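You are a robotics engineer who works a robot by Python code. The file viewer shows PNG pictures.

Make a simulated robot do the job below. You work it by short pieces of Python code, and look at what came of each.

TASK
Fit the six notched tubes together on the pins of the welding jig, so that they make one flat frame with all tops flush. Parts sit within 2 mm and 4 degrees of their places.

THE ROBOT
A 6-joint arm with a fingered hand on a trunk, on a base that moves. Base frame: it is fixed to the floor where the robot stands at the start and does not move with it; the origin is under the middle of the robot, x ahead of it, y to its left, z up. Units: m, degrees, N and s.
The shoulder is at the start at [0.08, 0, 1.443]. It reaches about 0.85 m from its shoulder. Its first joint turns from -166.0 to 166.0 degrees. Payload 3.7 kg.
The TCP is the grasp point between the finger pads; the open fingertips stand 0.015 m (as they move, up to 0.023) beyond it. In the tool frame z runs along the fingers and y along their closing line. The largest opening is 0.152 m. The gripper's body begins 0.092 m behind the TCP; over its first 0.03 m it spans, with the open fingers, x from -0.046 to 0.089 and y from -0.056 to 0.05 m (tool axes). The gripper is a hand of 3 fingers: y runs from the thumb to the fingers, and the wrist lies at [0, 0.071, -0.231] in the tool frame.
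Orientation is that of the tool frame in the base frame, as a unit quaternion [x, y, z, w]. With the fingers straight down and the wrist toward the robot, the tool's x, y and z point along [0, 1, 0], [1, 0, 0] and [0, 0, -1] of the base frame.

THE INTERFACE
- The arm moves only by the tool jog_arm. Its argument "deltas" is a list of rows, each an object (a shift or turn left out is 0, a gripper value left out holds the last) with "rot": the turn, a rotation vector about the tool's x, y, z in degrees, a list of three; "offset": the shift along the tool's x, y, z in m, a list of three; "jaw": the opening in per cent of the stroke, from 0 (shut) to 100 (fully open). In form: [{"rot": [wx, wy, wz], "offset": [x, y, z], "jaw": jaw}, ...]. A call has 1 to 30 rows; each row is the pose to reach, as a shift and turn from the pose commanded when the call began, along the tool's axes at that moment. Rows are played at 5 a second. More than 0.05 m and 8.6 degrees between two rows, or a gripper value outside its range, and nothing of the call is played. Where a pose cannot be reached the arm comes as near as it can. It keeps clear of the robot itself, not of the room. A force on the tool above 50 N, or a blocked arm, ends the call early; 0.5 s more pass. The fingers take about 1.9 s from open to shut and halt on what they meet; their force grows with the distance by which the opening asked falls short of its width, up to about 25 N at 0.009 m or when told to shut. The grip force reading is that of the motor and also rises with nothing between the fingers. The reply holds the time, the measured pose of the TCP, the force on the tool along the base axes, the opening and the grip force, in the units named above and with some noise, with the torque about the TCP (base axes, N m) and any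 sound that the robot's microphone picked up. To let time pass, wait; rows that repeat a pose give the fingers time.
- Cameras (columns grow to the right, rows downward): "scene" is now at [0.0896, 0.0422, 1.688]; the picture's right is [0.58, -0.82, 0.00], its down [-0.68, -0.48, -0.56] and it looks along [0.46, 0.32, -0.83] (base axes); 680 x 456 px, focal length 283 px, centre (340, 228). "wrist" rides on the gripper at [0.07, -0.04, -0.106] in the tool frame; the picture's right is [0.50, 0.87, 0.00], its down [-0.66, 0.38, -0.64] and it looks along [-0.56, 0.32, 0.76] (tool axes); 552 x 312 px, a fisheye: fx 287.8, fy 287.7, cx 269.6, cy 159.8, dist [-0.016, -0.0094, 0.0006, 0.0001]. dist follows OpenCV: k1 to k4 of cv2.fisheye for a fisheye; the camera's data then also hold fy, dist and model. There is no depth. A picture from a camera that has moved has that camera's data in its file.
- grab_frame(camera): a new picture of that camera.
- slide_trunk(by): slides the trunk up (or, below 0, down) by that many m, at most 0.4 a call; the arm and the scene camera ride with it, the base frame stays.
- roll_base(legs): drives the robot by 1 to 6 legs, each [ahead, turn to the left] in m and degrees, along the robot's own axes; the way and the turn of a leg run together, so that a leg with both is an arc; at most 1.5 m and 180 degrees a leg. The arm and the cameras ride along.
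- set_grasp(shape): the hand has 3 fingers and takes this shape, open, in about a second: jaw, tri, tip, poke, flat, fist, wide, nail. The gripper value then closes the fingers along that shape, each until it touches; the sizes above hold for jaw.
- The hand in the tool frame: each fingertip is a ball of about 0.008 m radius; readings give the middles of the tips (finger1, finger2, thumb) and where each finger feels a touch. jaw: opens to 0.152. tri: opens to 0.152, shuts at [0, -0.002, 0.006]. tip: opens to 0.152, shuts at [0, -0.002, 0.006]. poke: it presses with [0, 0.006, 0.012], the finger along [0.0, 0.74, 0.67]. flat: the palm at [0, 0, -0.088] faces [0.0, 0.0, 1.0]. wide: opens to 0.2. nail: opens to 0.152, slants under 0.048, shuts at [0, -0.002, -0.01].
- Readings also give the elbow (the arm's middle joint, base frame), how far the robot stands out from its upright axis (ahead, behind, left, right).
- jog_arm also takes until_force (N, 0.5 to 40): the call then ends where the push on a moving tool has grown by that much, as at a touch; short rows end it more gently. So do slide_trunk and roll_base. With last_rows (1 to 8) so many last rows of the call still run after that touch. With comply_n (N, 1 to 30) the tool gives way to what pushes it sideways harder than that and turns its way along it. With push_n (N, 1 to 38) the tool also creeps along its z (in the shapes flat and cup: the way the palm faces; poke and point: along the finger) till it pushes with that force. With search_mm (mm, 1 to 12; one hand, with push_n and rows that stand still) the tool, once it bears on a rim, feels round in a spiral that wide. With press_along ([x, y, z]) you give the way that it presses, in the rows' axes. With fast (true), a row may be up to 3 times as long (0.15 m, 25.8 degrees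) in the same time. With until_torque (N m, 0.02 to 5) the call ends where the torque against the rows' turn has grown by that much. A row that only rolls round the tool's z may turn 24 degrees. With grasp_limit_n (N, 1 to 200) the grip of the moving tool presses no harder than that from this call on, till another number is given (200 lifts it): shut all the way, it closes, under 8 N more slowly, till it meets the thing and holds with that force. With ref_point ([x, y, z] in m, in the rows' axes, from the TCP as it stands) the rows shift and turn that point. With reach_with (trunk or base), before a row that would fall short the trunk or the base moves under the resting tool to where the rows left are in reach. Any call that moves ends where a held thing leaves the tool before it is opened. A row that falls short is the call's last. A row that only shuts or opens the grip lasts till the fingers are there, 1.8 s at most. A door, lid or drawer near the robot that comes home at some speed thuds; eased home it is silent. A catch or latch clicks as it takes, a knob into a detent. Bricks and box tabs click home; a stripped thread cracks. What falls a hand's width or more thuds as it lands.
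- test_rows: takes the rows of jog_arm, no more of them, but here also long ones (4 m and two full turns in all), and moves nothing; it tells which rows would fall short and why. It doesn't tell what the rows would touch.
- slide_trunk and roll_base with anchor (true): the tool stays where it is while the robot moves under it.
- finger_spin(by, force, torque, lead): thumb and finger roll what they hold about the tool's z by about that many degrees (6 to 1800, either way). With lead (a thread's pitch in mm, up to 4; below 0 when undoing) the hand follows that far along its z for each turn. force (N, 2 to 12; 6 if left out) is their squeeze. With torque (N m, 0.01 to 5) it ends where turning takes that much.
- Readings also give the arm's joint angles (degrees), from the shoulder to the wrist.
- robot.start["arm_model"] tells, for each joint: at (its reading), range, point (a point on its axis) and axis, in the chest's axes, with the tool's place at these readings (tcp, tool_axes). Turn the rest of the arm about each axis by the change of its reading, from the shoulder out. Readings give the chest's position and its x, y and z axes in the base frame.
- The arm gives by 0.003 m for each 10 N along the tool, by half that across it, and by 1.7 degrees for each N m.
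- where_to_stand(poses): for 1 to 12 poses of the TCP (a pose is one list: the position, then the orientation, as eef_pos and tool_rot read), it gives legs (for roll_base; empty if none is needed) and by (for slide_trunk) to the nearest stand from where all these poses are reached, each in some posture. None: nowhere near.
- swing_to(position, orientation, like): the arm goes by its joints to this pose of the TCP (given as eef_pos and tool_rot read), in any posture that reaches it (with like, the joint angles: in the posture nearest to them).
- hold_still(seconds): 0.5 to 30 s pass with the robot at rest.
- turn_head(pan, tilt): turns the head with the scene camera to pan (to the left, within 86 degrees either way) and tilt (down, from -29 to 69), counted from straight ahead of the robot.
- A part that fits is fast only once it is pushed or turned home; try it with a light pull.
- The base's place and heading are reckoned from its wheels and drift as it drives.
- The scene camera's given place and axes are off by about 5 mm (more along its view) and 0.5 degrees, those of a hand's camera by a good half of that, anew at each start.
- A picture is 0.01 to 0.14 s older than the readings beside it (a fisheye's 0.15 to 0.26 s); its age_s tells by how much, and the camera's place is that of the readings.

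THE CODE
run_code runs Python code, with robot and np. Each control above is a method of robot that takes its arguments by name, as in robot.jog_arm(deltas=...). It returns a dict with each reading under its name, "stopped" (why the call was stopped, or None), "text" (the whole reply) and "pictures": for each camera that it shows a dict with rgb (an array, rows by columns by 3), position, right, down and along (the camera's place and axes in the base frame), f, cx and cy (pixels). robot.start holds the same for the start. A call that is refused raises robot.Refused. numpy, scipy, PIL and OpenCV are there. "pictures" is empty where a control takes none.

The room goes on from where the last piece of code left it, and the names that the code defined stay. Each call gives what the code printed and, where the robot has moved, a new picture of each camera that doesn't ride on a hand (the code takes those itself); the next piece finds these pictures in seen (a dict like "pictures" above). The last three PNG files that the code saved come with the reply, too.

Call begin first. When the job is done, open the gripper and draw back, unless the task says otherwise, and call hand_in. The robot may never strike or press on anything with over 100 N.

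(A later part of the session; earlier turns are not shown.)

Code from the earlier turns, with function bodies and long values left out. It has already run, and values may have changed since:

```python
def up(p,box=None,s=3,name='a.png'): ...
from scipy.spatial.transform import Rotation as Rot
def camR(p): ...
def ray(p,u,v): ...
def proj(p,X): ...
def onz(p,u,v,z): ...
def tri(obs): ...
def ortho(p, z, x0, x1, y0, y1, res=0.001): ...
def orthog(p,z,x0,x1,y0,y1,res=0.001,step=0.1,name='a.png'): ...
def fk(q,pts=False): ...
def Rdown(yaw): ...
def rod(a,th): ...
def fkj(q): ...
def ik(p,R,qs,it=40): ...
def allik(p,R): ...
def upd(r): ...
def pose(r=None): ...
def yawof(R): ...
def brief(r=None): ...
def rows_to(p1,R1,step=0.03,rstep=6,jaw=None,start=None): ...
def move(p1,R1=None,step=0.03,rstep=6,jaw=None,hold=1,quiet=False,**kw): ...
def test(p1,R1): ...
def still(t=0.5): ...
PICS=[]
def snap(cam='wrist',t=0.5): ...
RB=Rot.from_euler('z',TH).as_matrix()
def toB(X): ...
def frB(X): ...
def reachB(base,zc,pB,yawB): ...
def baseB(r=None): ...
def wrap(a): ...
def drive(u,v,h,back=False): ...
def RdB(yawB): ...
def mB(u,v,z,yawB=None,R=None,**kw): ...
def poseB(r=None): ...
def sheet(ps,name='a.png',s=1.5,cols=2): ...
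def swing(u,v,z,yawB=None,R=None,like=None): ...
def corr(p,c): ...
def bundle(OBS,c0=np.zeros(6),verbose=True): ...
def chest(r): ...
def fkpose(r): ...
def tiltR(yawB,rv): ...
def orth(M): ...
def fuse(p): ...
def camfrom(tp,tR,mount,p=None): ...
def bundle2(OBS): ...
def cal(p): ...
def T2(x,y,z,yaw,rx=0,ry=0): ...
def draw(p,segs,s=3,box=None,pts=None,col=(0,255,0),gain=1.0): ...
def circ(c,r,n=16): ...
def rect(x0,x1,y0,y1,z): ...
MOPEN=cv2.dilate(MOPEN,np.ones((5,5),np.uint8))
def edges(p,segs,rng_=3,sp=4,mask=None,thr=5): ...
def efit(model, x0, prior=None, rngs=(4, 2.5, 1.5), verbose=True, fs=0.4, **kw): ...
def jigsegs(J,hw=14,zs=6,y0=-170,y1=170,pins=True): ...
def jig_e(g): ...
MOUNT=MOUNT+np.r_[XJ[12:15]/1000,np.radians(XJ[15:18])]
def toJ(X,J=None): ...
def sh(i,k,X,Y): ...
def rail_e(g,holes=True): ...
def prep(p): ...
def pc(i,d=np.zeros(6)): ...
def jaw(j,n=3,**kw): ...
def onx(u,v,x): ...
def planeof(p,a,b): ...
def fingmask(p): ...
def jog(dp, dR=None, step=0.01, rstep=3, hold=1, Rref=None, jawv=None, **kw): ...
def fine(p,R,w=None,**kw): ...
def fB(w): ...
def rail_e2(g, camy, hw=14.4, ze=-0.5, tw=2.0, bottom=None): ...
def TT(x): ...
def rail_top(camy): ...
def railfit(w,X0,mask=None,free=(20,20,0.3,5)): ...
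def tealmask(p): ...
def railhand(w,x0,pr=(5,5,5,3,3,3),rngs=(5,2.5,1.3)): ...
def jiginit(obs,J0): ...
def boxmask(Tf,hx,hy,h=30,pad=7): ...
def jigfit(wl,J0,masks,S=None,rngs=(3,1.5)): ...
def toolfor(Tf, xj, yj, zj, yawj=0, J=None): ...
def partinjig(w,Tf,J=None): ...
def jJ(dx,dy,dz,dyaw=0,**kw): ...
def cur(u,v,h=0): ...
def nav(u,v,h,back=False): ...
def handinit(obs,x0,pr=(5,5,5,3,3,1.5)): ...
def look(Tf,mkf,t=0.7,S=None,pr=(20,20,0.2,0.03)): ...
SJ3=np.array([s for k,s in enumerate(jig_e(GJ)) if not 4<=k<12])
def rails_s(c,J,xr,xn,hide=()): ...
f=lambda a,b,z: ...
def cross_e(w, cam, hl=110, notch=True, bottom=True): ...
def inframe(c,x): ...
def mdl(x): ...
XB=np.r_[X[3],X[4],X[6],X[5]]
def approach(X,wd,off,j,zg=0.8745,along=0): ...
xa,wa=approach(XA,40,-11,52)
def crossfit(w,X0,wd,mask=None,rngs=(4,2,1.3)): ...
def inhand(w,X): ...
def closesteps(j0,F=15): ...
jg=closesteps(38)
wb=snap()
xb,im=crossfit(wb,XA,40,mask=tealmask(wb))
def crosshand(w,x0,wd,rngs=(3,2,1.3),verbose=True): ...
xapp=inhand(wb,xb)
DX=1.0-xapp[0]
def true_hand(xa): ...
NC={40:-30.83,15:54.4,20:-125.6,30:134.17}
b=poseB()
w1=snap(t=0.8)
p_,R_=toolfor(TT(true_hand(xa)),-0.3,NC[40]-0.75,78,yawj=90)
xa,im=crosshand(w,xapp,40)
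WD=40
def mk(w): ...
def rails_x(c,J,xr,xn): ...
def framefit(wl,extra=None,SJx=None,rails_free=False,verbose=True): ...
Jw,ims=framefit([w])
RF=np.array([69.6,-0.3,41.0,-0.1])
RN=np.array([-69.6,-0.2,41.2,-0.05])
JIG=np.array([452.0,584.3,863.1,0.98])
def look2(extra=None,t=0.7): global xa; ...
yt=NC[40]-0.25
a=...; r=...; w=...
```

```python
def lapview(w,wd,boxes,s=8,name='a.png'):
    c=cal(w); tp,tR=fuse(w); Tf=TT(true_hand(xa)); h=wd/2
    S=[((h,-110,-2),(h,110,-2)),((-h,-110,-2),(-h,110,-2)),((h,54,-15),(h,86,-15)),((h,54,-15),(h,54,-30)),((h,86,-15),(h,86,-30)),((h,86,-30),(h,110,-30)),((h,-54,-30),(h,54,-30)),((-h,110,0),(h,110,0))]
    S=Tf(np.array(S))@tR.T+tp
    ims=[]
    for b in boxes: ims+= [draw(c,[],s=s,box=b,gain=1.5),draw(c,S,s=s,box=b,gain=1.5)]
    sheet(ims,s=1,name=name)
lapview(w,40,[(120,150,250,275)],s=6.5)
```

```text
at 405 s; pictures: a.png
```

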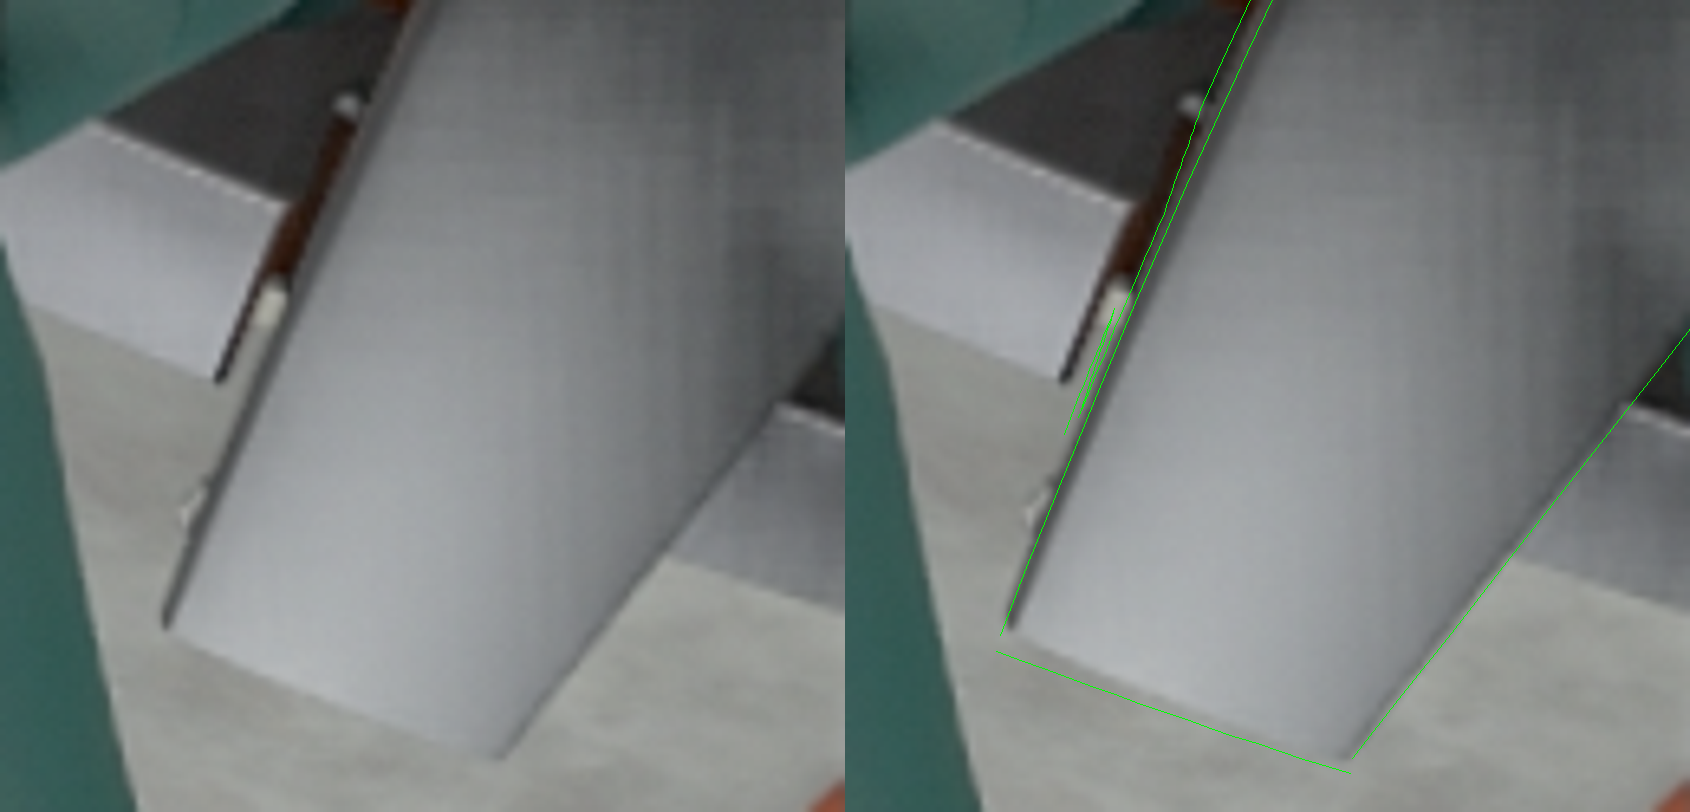

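```python
def crosshand(w,x0,wd,rngs=(3,2,1.3),verbose=True,xi=None):
    prep(w); c=camfrom(np.zeros(3),np.eye(3),MOUNT,w); m=tealmask(w)
    cam=TT(x0).R.T@(c['position']-TT(x0).t)*1000
    S=np.array(cross_e(wd+.2,cam,hl=109.8,bottom=False,notch=False)); n0=len(S); h=wd/2
    S=np.r_[S,S[-1:],S[-1:]]
    if wd<35: S=np.r_[S,np.array([((h,57,-15),(h,85,-15)),((h-.4,-53,-29.4),(h-.4,-15,-29.4)),((h-.4,25,-29.4),(h-.4,52,-29.4)),((h-.4,88,-29.4),(h-.4,108,-29.4))])]
    sc=np.zeros((len(S),1,3)); sc[:n0+2,0,0]=1
    def full(x): return np.array([x0[0]+np.radians(x[2]-x0[4])*14,x[0],x0[2],x[1],x[2],x[4]])
    g=lambda x:TT(full(x))(S*(1+sc*(x[3]/wd-1)))
    xi=x0 if xi is None else xi
    x,E=efit(lambda x:[(c,g(x),m)],np.r_[xi[1],xi[3],xi[4],wd-.5,xi[5]],(20,20,20,3,20),rngs=rngs,thr=3,verbose=verbose,sp=3)
    return full(x),draw(c,g(x),s=3,pts=E[0][:,2:4],gain=1.2)
for k in range(wa['id'],w['id']+1): crosshand(PICS[k],xapp+([0,3,0,0,0,0] if k==wa['id'] else 0),40,xi=None if k<w['id'] else xa)
r=jJ(0,0,4,step=0.001); w=snap(); xa,im=crosshand(w,xapp,40,xi=xa); im.save('a.png'); print(w['r']['fingertips'],w['r']['touch'],w['r']['mean force'])
```

```text
n 155 mad 0.15 x [-10.18   0.07  -0.14  38.88   0.24] sd [0.05 0.05 0.03 0.11 0.34]
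n 151 mad 0.08 x [-13.06  -0.1    0.15  39.13   1.76] sd [0.04 0.04 0.03 0.09 0.32]
n 159 mad 0.14 x [-13.42  -0.09   0.21  39.05   1.69] sd [0.04 0.04 0.03 0.09 0.34]
n 144 mad 0.10 x [-13.73  -0.12   0.33  38.85   2.67] sd [0.05 0.04 0.03 0.1  0.35]
n 145 mad 0.11 x [-13.73  -0.1    0.32  38.89   2.62] sd [0.05 0.04 0.04 0.1  0.4 ]
n 145 mad 0.11 x [-13.95  -0.24   0.49  38.94   2.75] sd [0.05 0.04 0.03 0.1  0.37]
n 138 mad 0.12 x [-14.52  -0.15   1.67  39.01   2.79] sd [0.05 0.04 0.04 0.1  0.4 ]
n 137 mad 0.12 x [-14.6   -0.08   1.82  38.85   2.85] sd [0.05 0.04 0.04 0.1  0.38]
[[0.0201, 0.0121, 0.0027], [-0.02, 0.012, 0.0026], [-0.0007, -0.0389, 0.0071]] [[0.0202, 0.006, 0.0062], [-0.0199, 0.0059, 0.0053], [-0.0004, -0.0343, 0.007]] [-1.5, 0.39, -3.96]
at 407 s; pictures: scene, a.png
```

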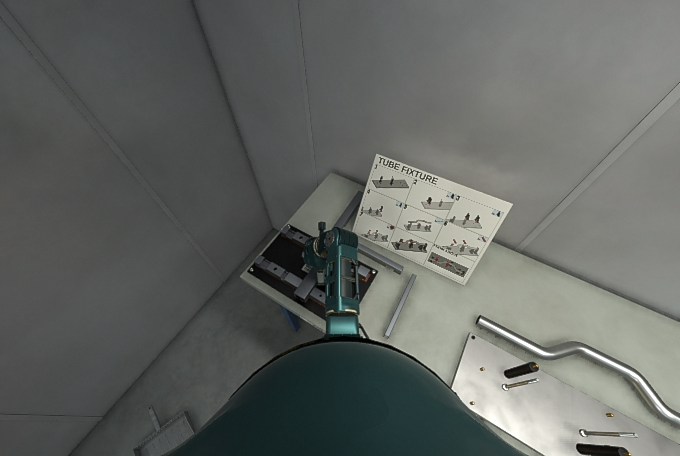

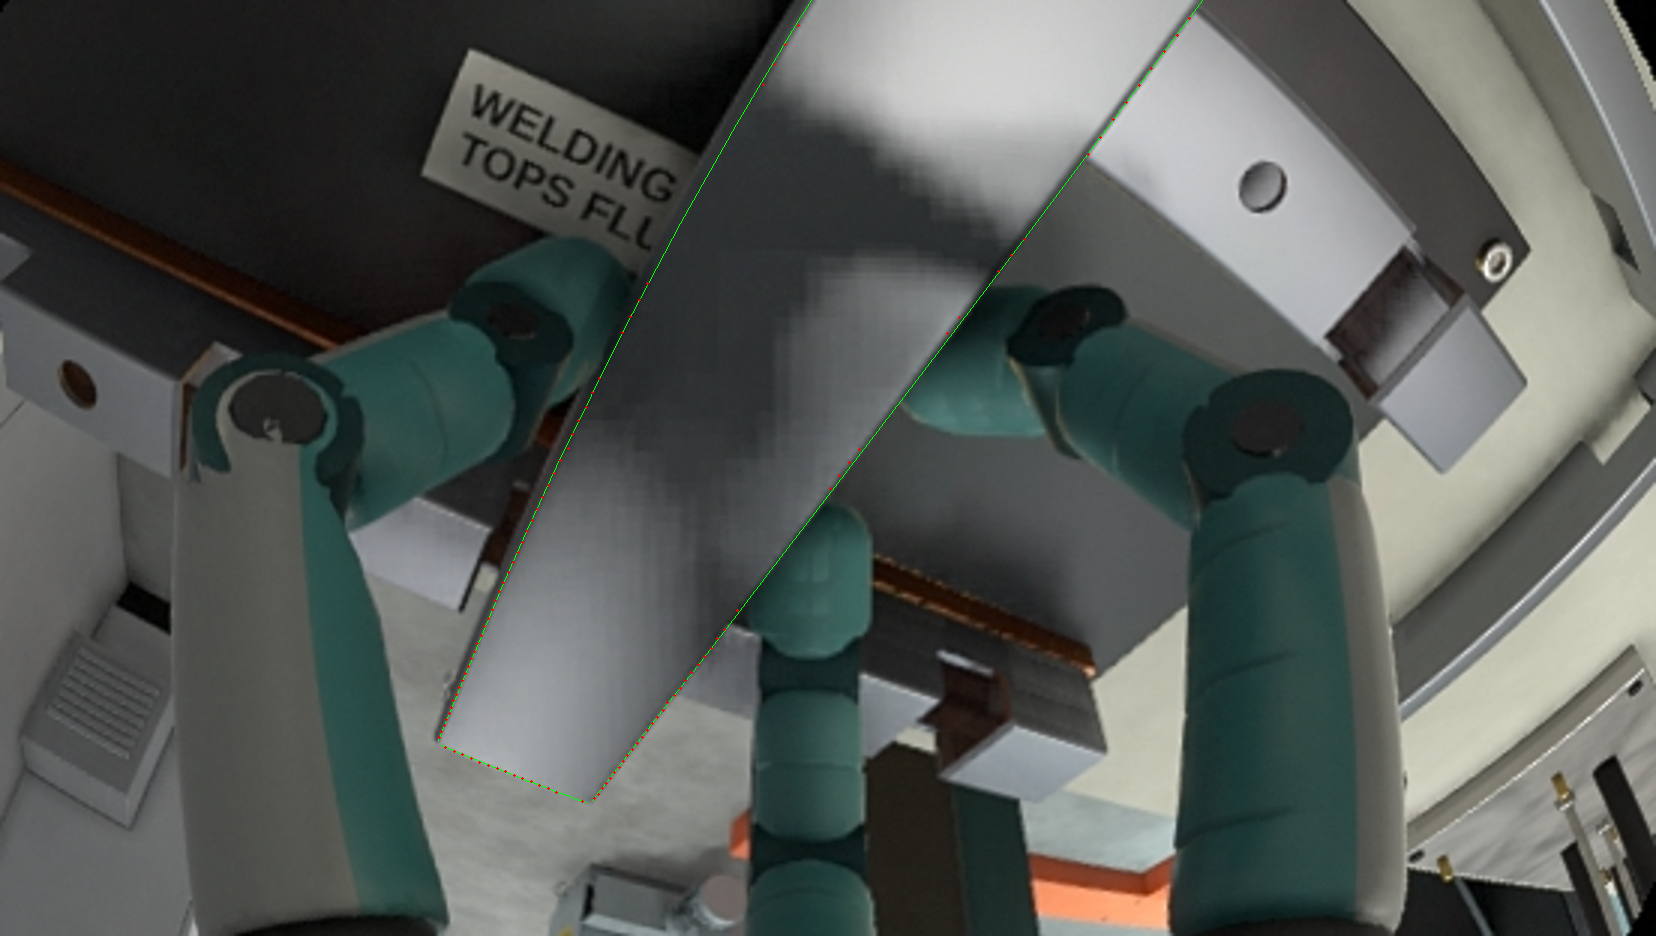

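```python
def look2(extra=None,t=0.7):
    global xa
    w=snap(t=t); xa,_=crosshand(w,xapp,WD,verbose=False,xi=xa); Jw,ims=framefit([w],extra,verbose=False); Tf=TT(true_hand(xa))
    a=partinjig(w,Tf,Jw); Rj=RB@Rot.from_euler('z',JIG[3],degrees=True).as_matrix()
    print('  part',a,'by arm',partinjig(w,Tf)[:4],'hand',xa[[1,3,4,5]].round(2),'Fj',(np.array(w['r']['mean force'])@Rj).round(1),'Tj',(np.array(w['r']['wrist_torque'])@Rj).round(2)); ims[0].save('a.png'); w['Jw']=Jw; return w,a
def align(w,xj,yj,zj,yawj=90,**kw):
    p_,R_=toolfor(TT(true_hand(xa)),xj,yj,zj,yawj=yawj,J=w['Jw']); return fine(p_,R_,w,step=0.001,rstep=0.7,**kw)
DX+=1.2
w,a=look2()
align(w,0,NC[40]-0.1,60); w,a=look2()
if abs(a[0])>0.6 or abs(a[1]-NC[40])>0.5 or abs(a[3]-90)>0.3:
    align(w,0,NC[40]-0.1,59); w,a=look2()
r=jJ(0,0,-9,step=0.001,until_force=4); brief(r); w,a=look2()
```

```text
part [  1.34 -31.38  58.24  90.25   1.56   3.01] by arm [  1.47 -31.52  57.99  90.45] hand [-14.6   -0.06   1.84   2.92] Fj [-1.3  0.1 -3.8] Tj [-0.08 -0.02 -0.01]
  part [ -0.74 -30.1   59.45  89.8   -0.18   0.21] by arm [ -0.9  -29.59  58.99  89.91] hand [-14.6   -0.13   1.73   2.92] Fj [ 0.2  0.1 -3.9] Tj [-0.07  0.04  0.  ]
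  part [  0.48 -31.1   58.79  90.19   0.17  -0.41] by arm [  0.72 -30.67  58.69  90.42] hand [-14.6   -0.1    1.72   2.68] Fj [-0.   0.  -3.4] Tj [-0.07  0.02  0.01]
p [0.3204 0.6262 0.9042] yaw -76.0 z [ 0.015  0.06  -0.998] F [-0.3, 0.6, -3.2] T [-0.07, 0.01, 0.0] gap 0.0511 gf 15.5 q [0.7, 13.5, 0.0, 79.2, 37.8, -70.8, 113.9] stop None
  part [  1.45 -30.77  50.26  89.66   1.3    0.16] by arm [  1.67 -30.36  50.38  89.95] hand [-14.8   -0.53   3.05   3.28] Fj [-0.4  0.4 -4. ] Tj [-0.07 -0.02 -0.02]
at 414 s; pictures: scene, a.png
```

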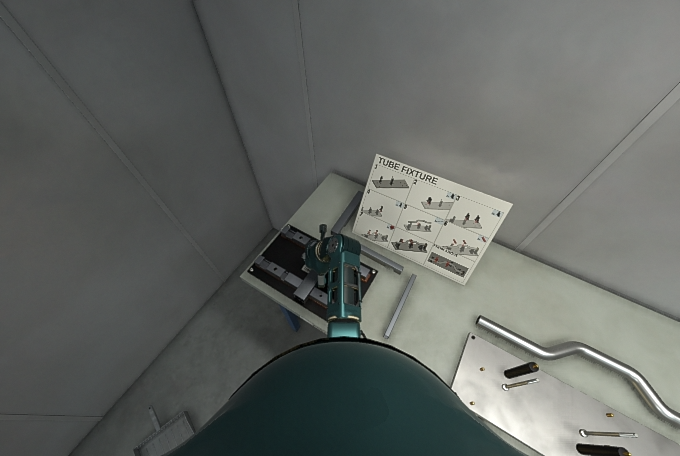

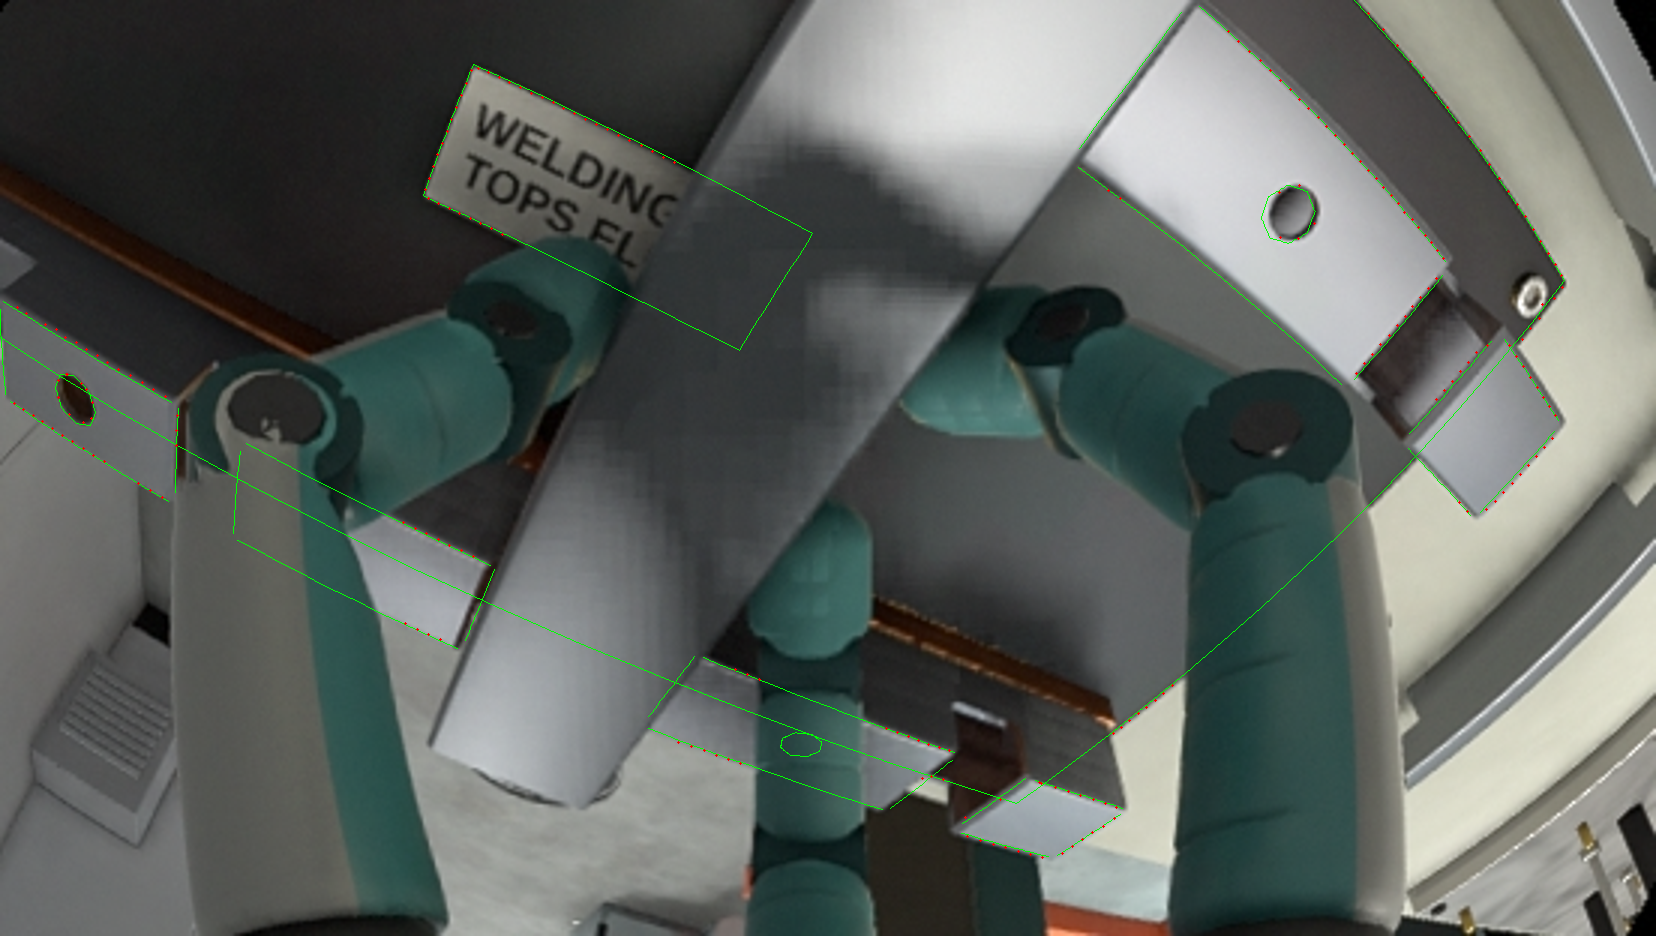

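```python
align(w,0.9,a[1],48,yawj=89.8,until_force=5); w,a=look2()
r=jJ(0,0,-11,step=0.001,until_force=6); brief(r); w,a=look2()
```

```text
part [  0.67 -30.73  48.01  89.61   0.21   0.45] by arm [  0.53 -30.43  47.57  89.82] hand [-14.83  -0.56   2.99   3.47] Fj [-0.1  0.3 -3.9] Tj [-0.05 -0.03 -0.06]
p [0.3203 0.6256 0.8947] yaw -75.8 z [ 0.038  0.065 -0.997] F [0.0, -0.3, -2.4] T [-0.07, 0.02, 0.0] gap 0.051 gf 15.0 q [0.3, 12.7, 0.0, 78.5, 37.6, -68.4, 112.5] stop stopped in row 9: the force on the tool changed by as much as was asked; the commanded pose now lies on the row's line, as far along as the tool got
  part [  0.85 -30.52  42.54  89.66  -0.05   0.08] by arm [  1.05 -30.23  41.87  90.03] hand [-15.25  -0.41   3.06   3.25] Fj [ 0.4  0.1 -2.1] Tj [0.   0.01 0.03]
at 419 s; pictures: scene, a.png
```

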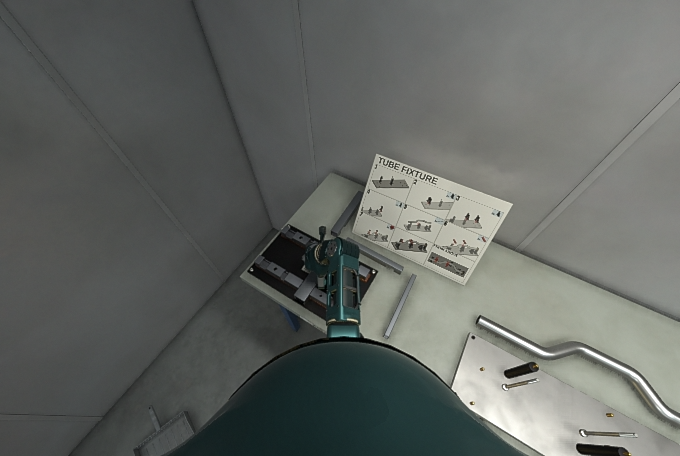

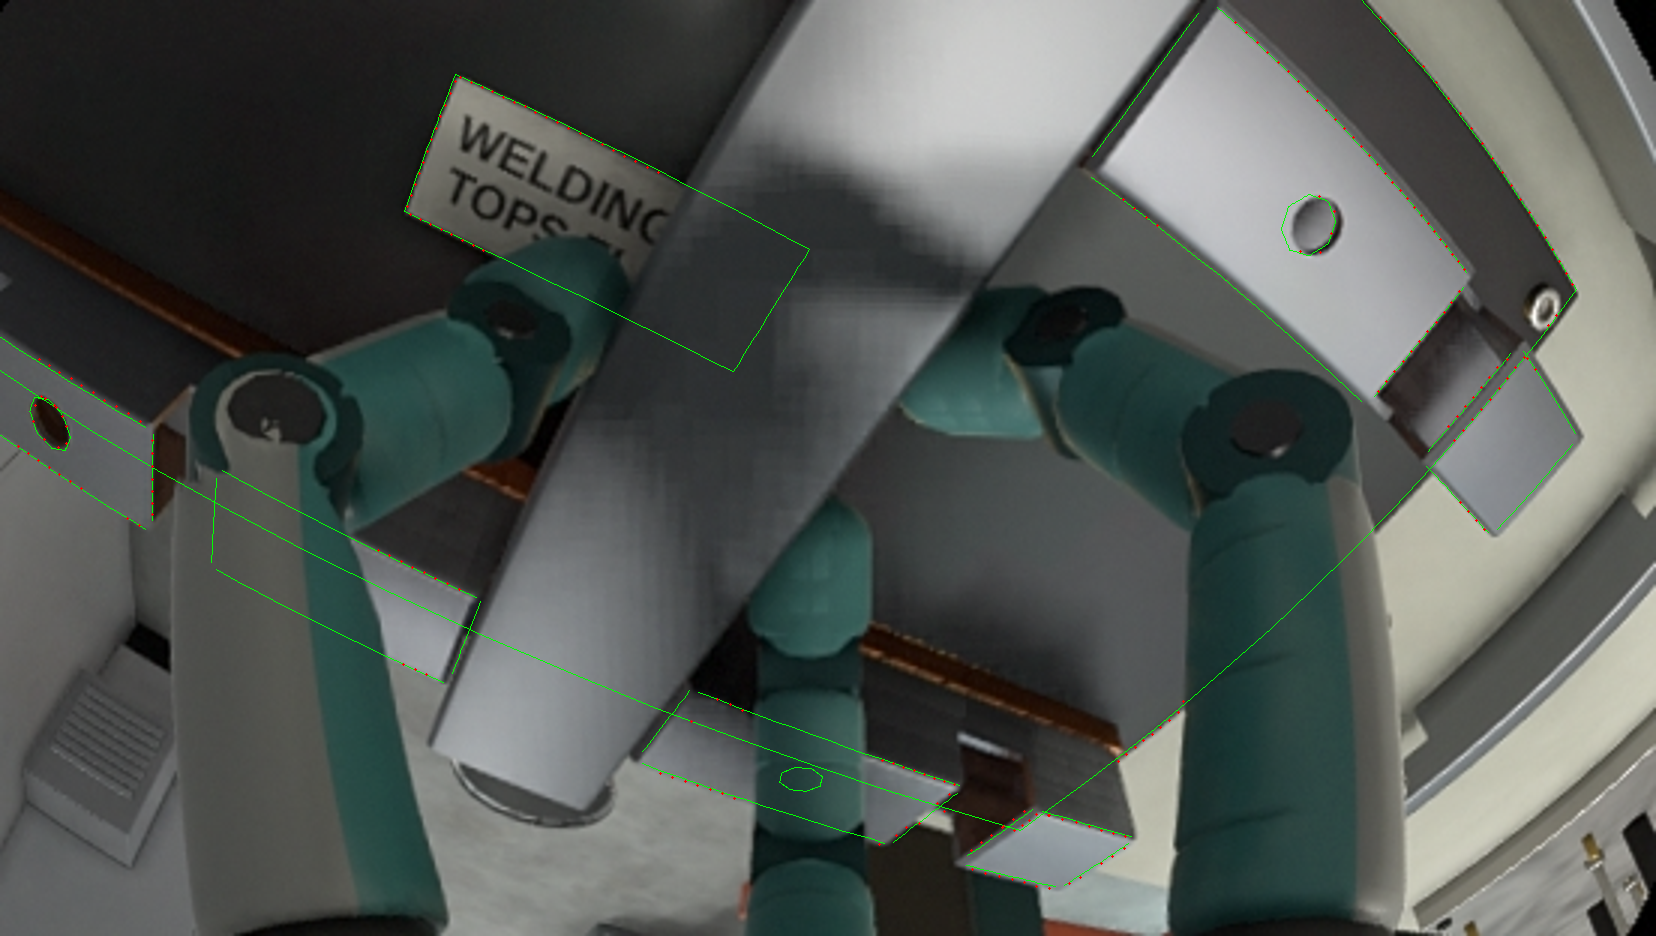

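```python
r=jJ(0,0,-3,step=0.0005,until_force=8); brief(r); w,a=look2()
def release(jopen,back=(0,0)):
    r=jaw(jg,3,grasp_limit_n=4); r=jaw(jopen,3); brief(r)
    r=jJ(back[0],back[1],3,step=0.003)
    r=jJ(0,0,45,step=0.008,until_force=5); brief(r)
    jaw(100,3,grasp_limit_n=200)
release(54,(0,2))
mB(0.50,0.575,0.965,-90); w=snap(); up(w,s=3)
```

```text
p [0.3204 0.6252 0.8943] yaw -75.8 z [ 0.039  0.071 -0.997] F [0.4, 1.4, 3.2] T [0.0, 0.05, 0.0] gap 0.0514 gf 15.7 q [0.4, 12.7, 0.0, 78.4, 37.8, -68.1, 112.2] stop None
  part [  0.9  -30.92  42.19  89.63   0.02   0.29] by arm [  0.67 -30.37  41.21  89.94] hand [-15.35  -0.45   3.28   3.69] Fj [0.6 0.6 3.9] Tj [-0.01  0.08 -0.01]
p [0.3234 0.6304 0.9014] yaw -75.5 z [ 0.044  0.068 -0.997] F [4.7, 2.9, 10.3] T [-0.37, 0.28, 0.2] gap 0.0818 gf 0.1 q [0.2, 13.4, 0.0, 78.8, 37.4, -69.0, 113.0] stop None
p [0.3239 0.6304 0.9159] yaw -75.4 z [ 0.048  0.069 -0.997] F [5.6, 2.0, 3.4] T [-0.1, -0.26, 0.0] gap 0.0945 gf 0.0 q [0.0, 13.0, 0.0, 82.3, 36.5, -71.2, 114.8] stop stopped in row 4: the force on the tool changed by as much as was asked; the commanded pose now lies on the row's line, as far along as the tool got
p [0.3454 0.6622 0.9566] yaw -77.7 z [-0.046 -0.021 -0.999] F [-0.2, 0.5, -0.5] T [0.0, 0.02, 0.03] gap 0.1513 gf 0.0 q [-0.9, 25.4, 0.0, 73.2, 34.1, -78.5, 123.8] stop None
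at 434 s; pictures: scene, a.png
```

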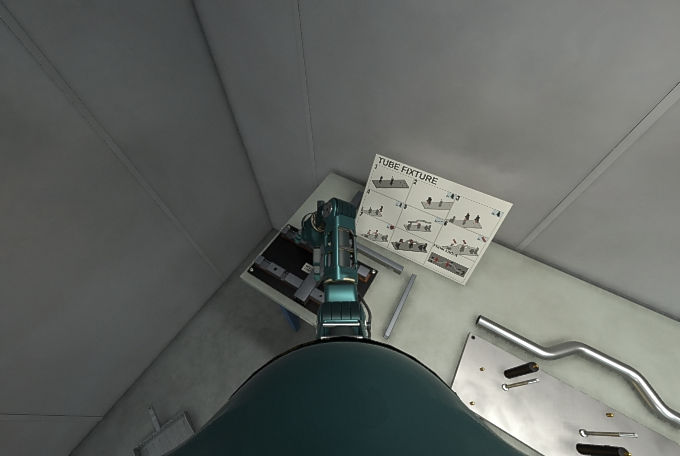

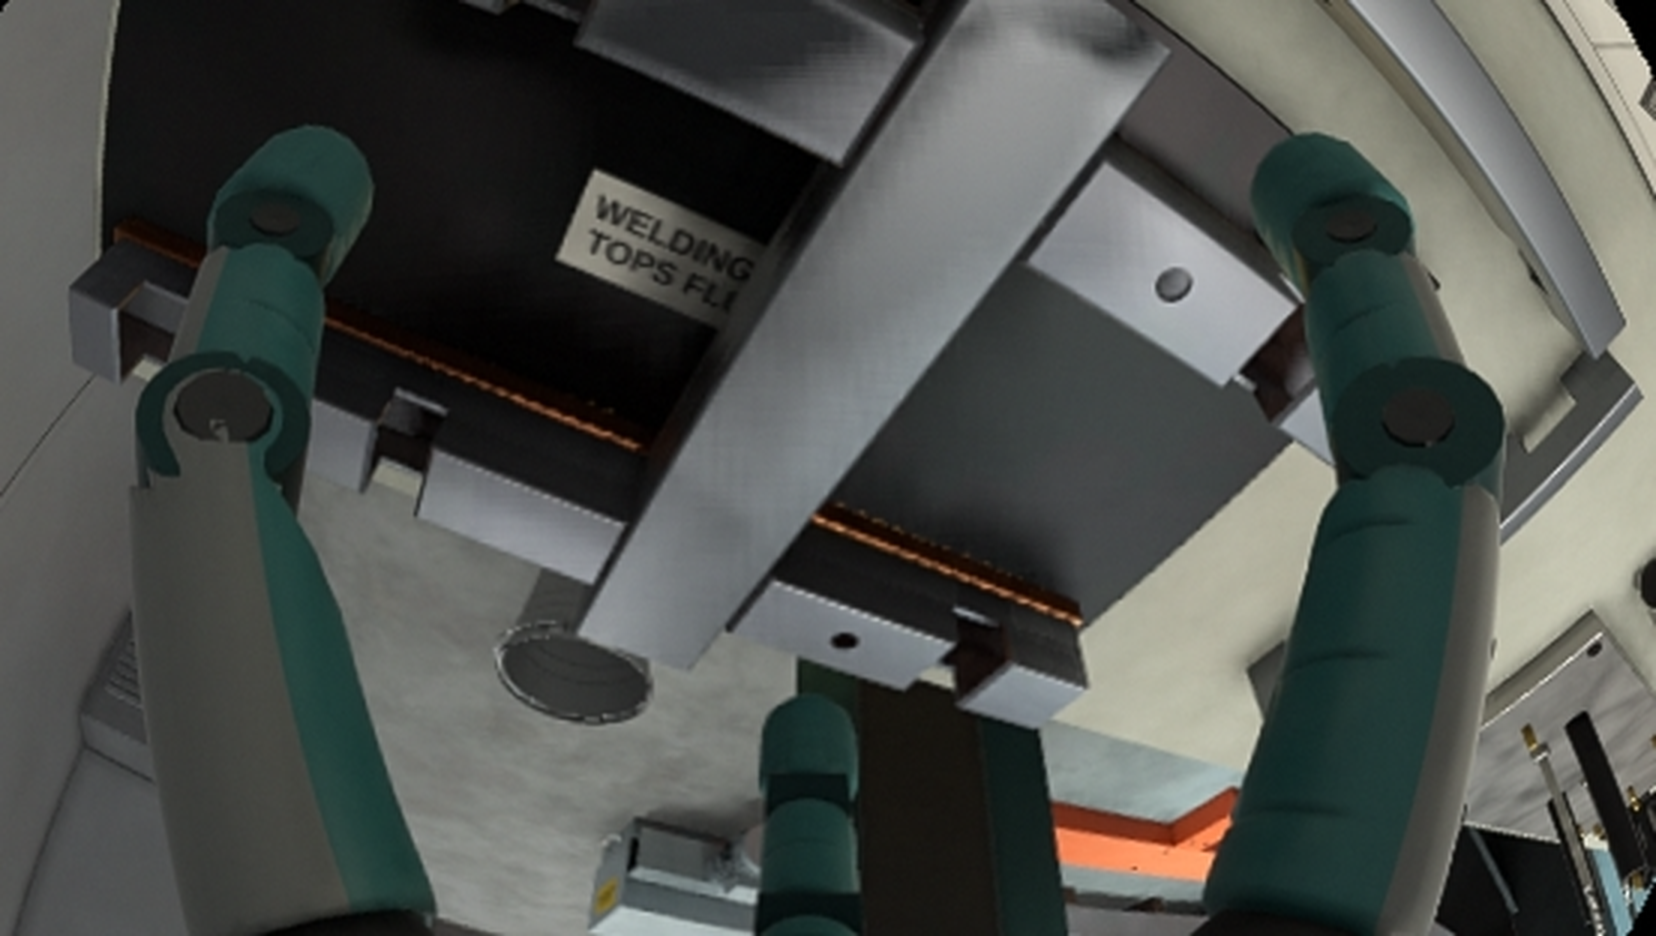

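```python
wl=[w]; mB(0.50,0.62,0.99,-85); wl.append(snap()); mB(0.52,0.52,0.98,-105); wl.append(snap())
def crossS(c,J,a,wd):
    o=toB(T2(*J)(a[:3]))*1000; X=np.r_[o,J[3]+a[3]]
    T=T2(*X,rx=a[4],ry=0); h=wd/2-0.86; cam=inframe(c,X)
    S=[((-h,-109,-.5),(-h,109,-.5)),((h,-109,-.5),(h,109,-.5))]+[((-h+1,sg*109.8,0),(h-1,sg*109.8,0)) for sg in (-1,1)]
    return T(np.array(S))
def survey(wl,placed,SJx=None):
    ids=[w['id'] for w in wl]; n=len(placed); N=12+5*n; SJx=SJ3 if SJx is None else SJx
    def mdl(x):
        out=[]
        for k,i in enumerate(ids):
            c=pc(i,x[N+6*k:N+6*k+6]); S=[T2(*x[:4])(SJx),rails_x(c,x[:4],x[4:8],x[8:12])]
            for m,wd in enumerate(placed): S.append(crossS(c,x[:4],x[12+5*m:17+5*m],wd))
            out.append((c,np.concatenate(S),MOPEN))
        return out
    x0=np.r_[JIG,RF,RN,np.ravel([[0,NC[wd]-.2,41,90,0] for wd in placed]),np.zeros(6*len(ids))]
    X,E=efit(mdl,x0,np.r_[[10]*N,([.12]*3+[.02]*3)*len(ids)],rngs=(2.5,1.5,1.2),verbose=False)
    print('jig',X[:4].round(2)); print('far',X[4:8].round(2)); print('near',X[8:12].round(2))
    for m,wd in enumerate(placed): print(wd,X[12+5*m:17+5*m].round(2),'notch at',NC[wd])
    return X,[draw(c,S,s=1.5) for c,S,m in mdl(X)]
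X,ims=survey(wl,[40]); sheet(ims,s=1)
```

```text
p [0.3505 0.7137 0.9901] yaw -72.1 z [-0.004  0.001 -1.   ] F [0.5, -0.3, -0.3] T [0.0, 0.0, -0.02] gap 0.1513 gf 0.0 q [-4.9, 32.9, 0.0, 67.0, 33.9, -78.2, 121.6] stop None
p [0.3918 0.6232 0.981 ] yaw -92.1 z [ 0.006 -0.002 -1.   ] F [0.4, 0.8, 0.6] T [-0.03, -0.01, 0.01] gap 0.1513 gf 0.1 q [4.9, 22.2, 0.0, 83.7, 28.7, -78.0, 133.3] stop None
jig [451.69 584.48 863.35   1.51]
far [69.72 -1.45 40.8  -0.36]
near [-69.12   0.12  41.15  -0.67]
40 [ -0.06 -30.82  39.32  89.01   0.65] notch at -30.83
at 438 s; pictures: scene, a.png
```

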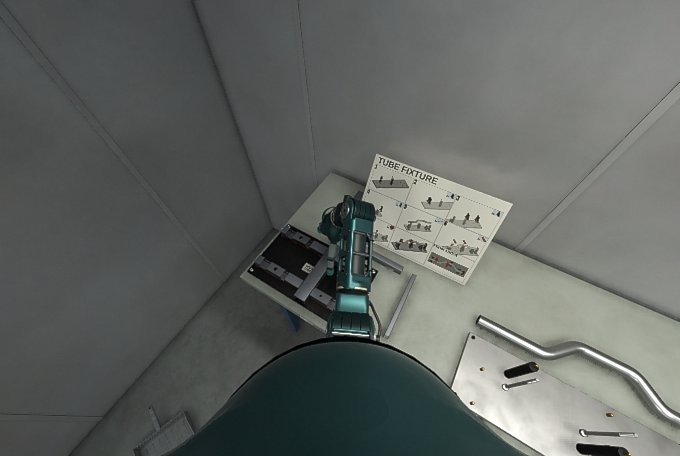

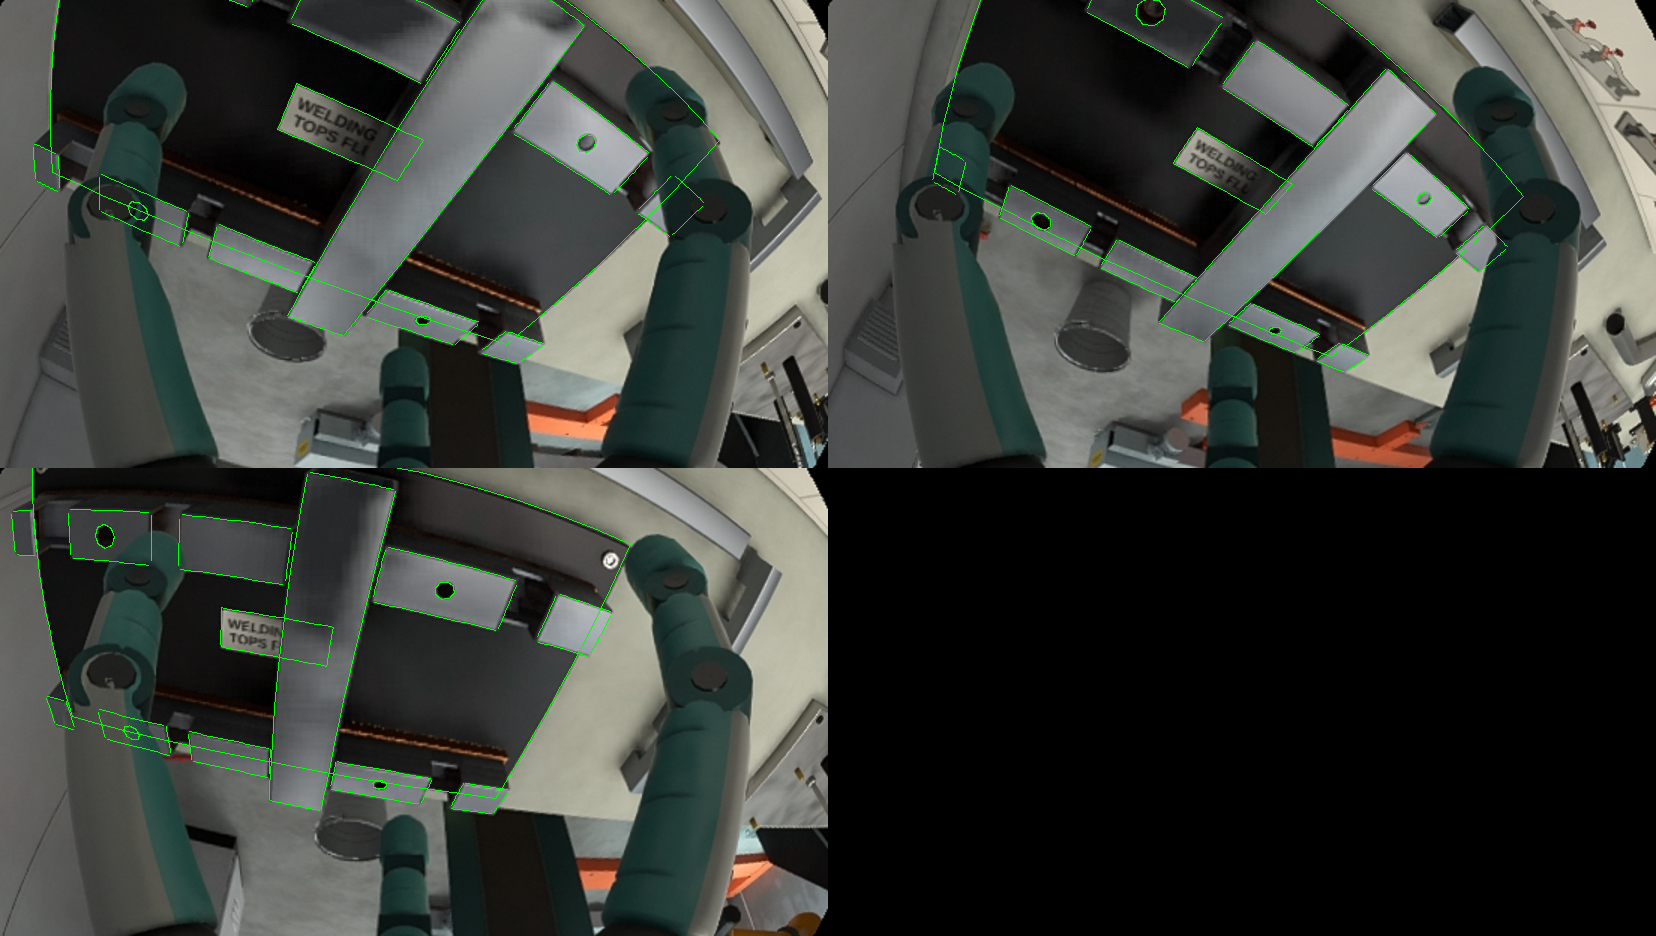

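```python
mB(0.50,0.33,0.96,-100,step=0.02); w=snap(); x,im=crossfit(w,XB,15,mask=MOPEN); print(XB)
XB[2]=882.5
if np.abs(x-XB)[:2].max()<2.5:
    xa_,wa=approach(XB,15,-5.5,30)
else: im.save('a.png')
```

```text
p [0.4127 0.4317 0.9601] yaw -87.6 z [-0.004  0.002 -1.   ] F [-0.5, -0.8, 0.6] T [-0.02, -0.03, 0.0] gap 0.1513 gf 0.1 q [32.3, 11.2, 0.0, 95.5, 39.7, -96.4, 108.8] stop None
n 125 mad 0.11 x [501.96 283.49  92.49  13.48] sd [0.95 0.06 0.05 0.1 ]
[502.80769493 283.52198359 882.6         92.5205847 ]
n 158 mad 0.15 x [503.03 282.71  92.57  14.75] sd [0.55 0.05 0.04 0.08]
[501.41 278.65 902.33 -87.44   0.05   0.  ] [503.04957566 278.02730492 882.5       ] 0.0459
p [0.4295 0.383  0.8757] yaw -74.6 z [ 0.  0. -1.] F [-0.5, 0.3, 0.2] T [0.02, -0.04, -0.02] gap 0.0459 gf 0.1 q [39.8, 15.6, 0.0, 70.8, 39.4, -93.7, 80.0] stop None
[503.28 279.16 875.77 -87.5    0.03   0.12]
n 156 mad 0.31 x [500.45 283.51  92.85  14.5 ] sd [1.06 0.07 0.04 0.09]
at 448 s; pictures: scene, a.png
```

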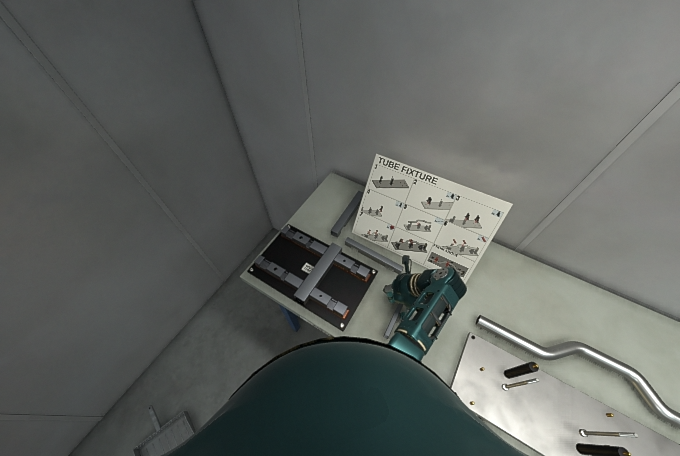

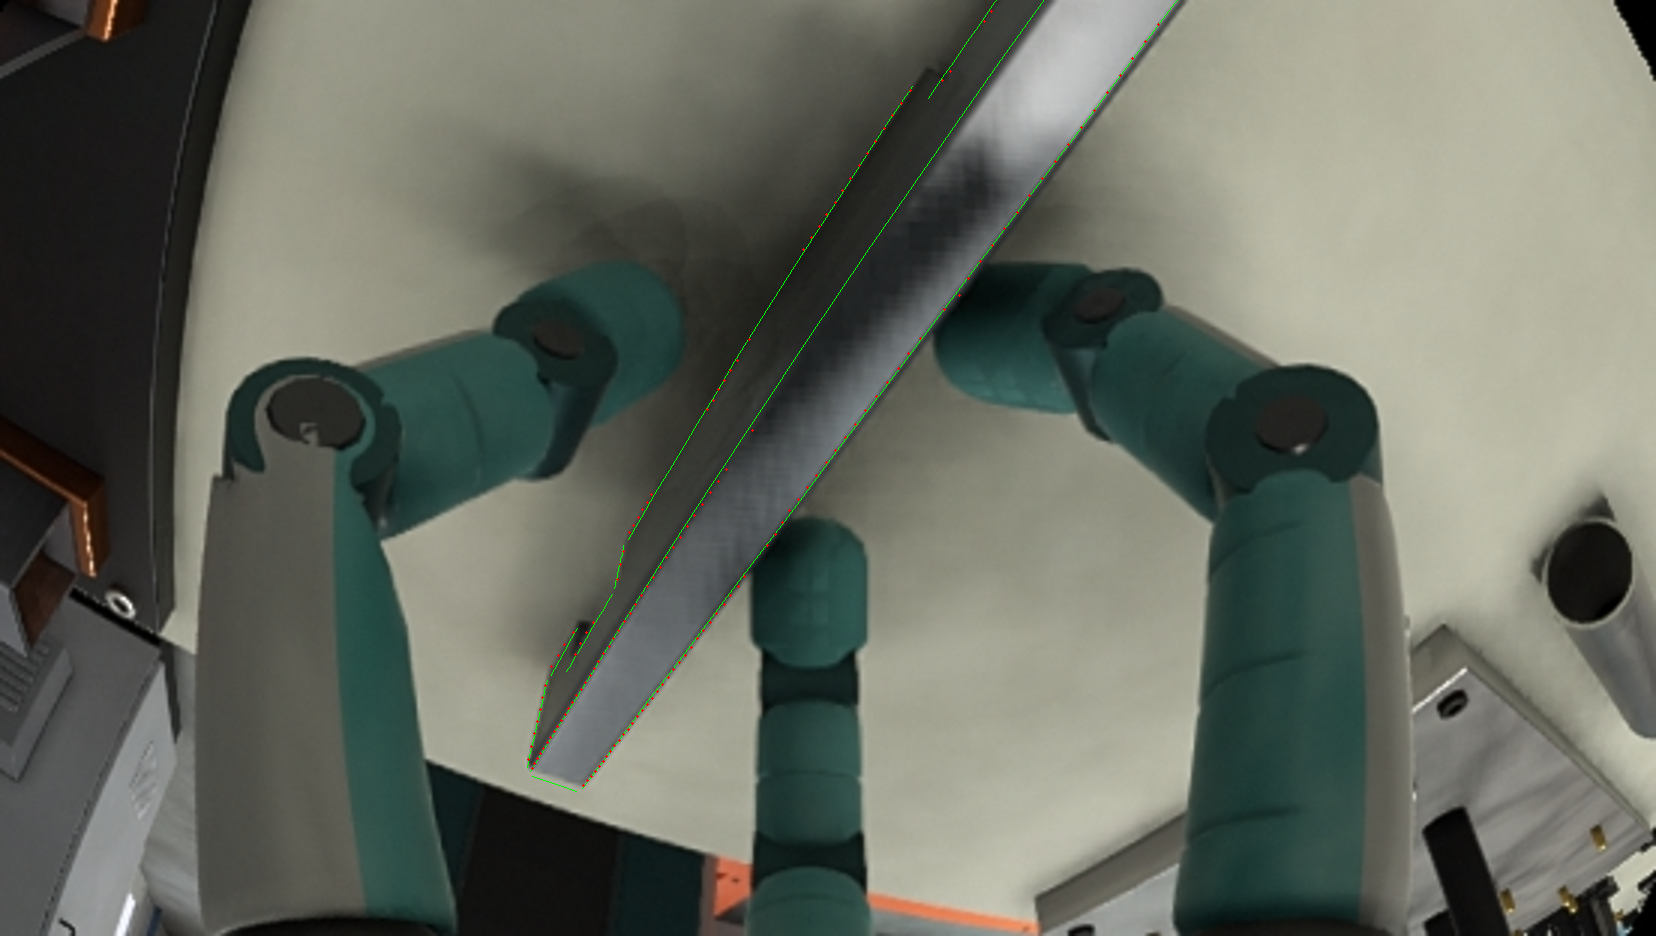

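```python
c=cal(wa); Rb=Rot.from_euler('z',XB[3],degrees=True).as_matrix()
for u,v,z in [(932,68,.8525),(623,545,.8525),(583,621,.8525),(549,675,.8525),(530,767,.8825),(585,786,.8825)]:
    print(((toB(onz(c,(u+.5)/3-.5,(v+.5)/3-.5,z))*1000-XB[:3])@Rb).round(1))
print('in hand before',inhand(wa,XB).round(2))
def closesteps(j0,F=15,fine_=2):
    jaw(j0+5,2,grasp_limit_n=200); j=j0
    while j>=0:
        r=jaw(j,4); print(j,r['finger_gap'],r['grasp_force'],r['fingertips'])
        if r['grasp_force']>F: break
        j-=fine_
    print(r.get('touch')); return j
jg=closesteps(17,F=8)
wb=snap(); 
sheet([draw(cal(k),[],s=4,box=(150,0,400,280),gain=1.6) for k in (wa,wb)],s=1)
```

```text
[  6.2 -54.7 -30. ]
[  6.9  58.2 -30. ]
[  6.1  86.7 -30. ]
[  6.7 112.3 -30. ]
[  6.9 108.    0. ]
[ -7.  108.3   0. ]
in hand before [-0.28 -4.39 -6.72  0.02  0.04  0.11]
17 0.0245 0.1 [[0.0196, 0.0107, 0.007], [-0.0192, 0.0113, 0.0073], [0.0005, -0.0215, 0.0063]]
15 0.0232 0.0 [[0.0187, 0.0099, 0.0067], [-0.0186, 0.0099, 0.0078], [-0.0004, -0.0198, 0.0061]]
13 0.0216 5.0 [[0.0114, 0.0066, 0.0049], [-0.0128, 0.0066, 0.0047], [-0.0004, -0.0198, 0.0061]]
11 0.0216 13.7 [[0.0109, 0.0061, 0.0033], [-0.0114, 0.0059, 0.0035], [-0.0004, -0.0198, 0.0061]]
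[[0.0111, -0.0009, 0.0046], [-0.0111, -0.0006, 0.0048], [-0.0003, -0.0152, 0.0055]]
at 454 s; pictures: scene, a.png
```

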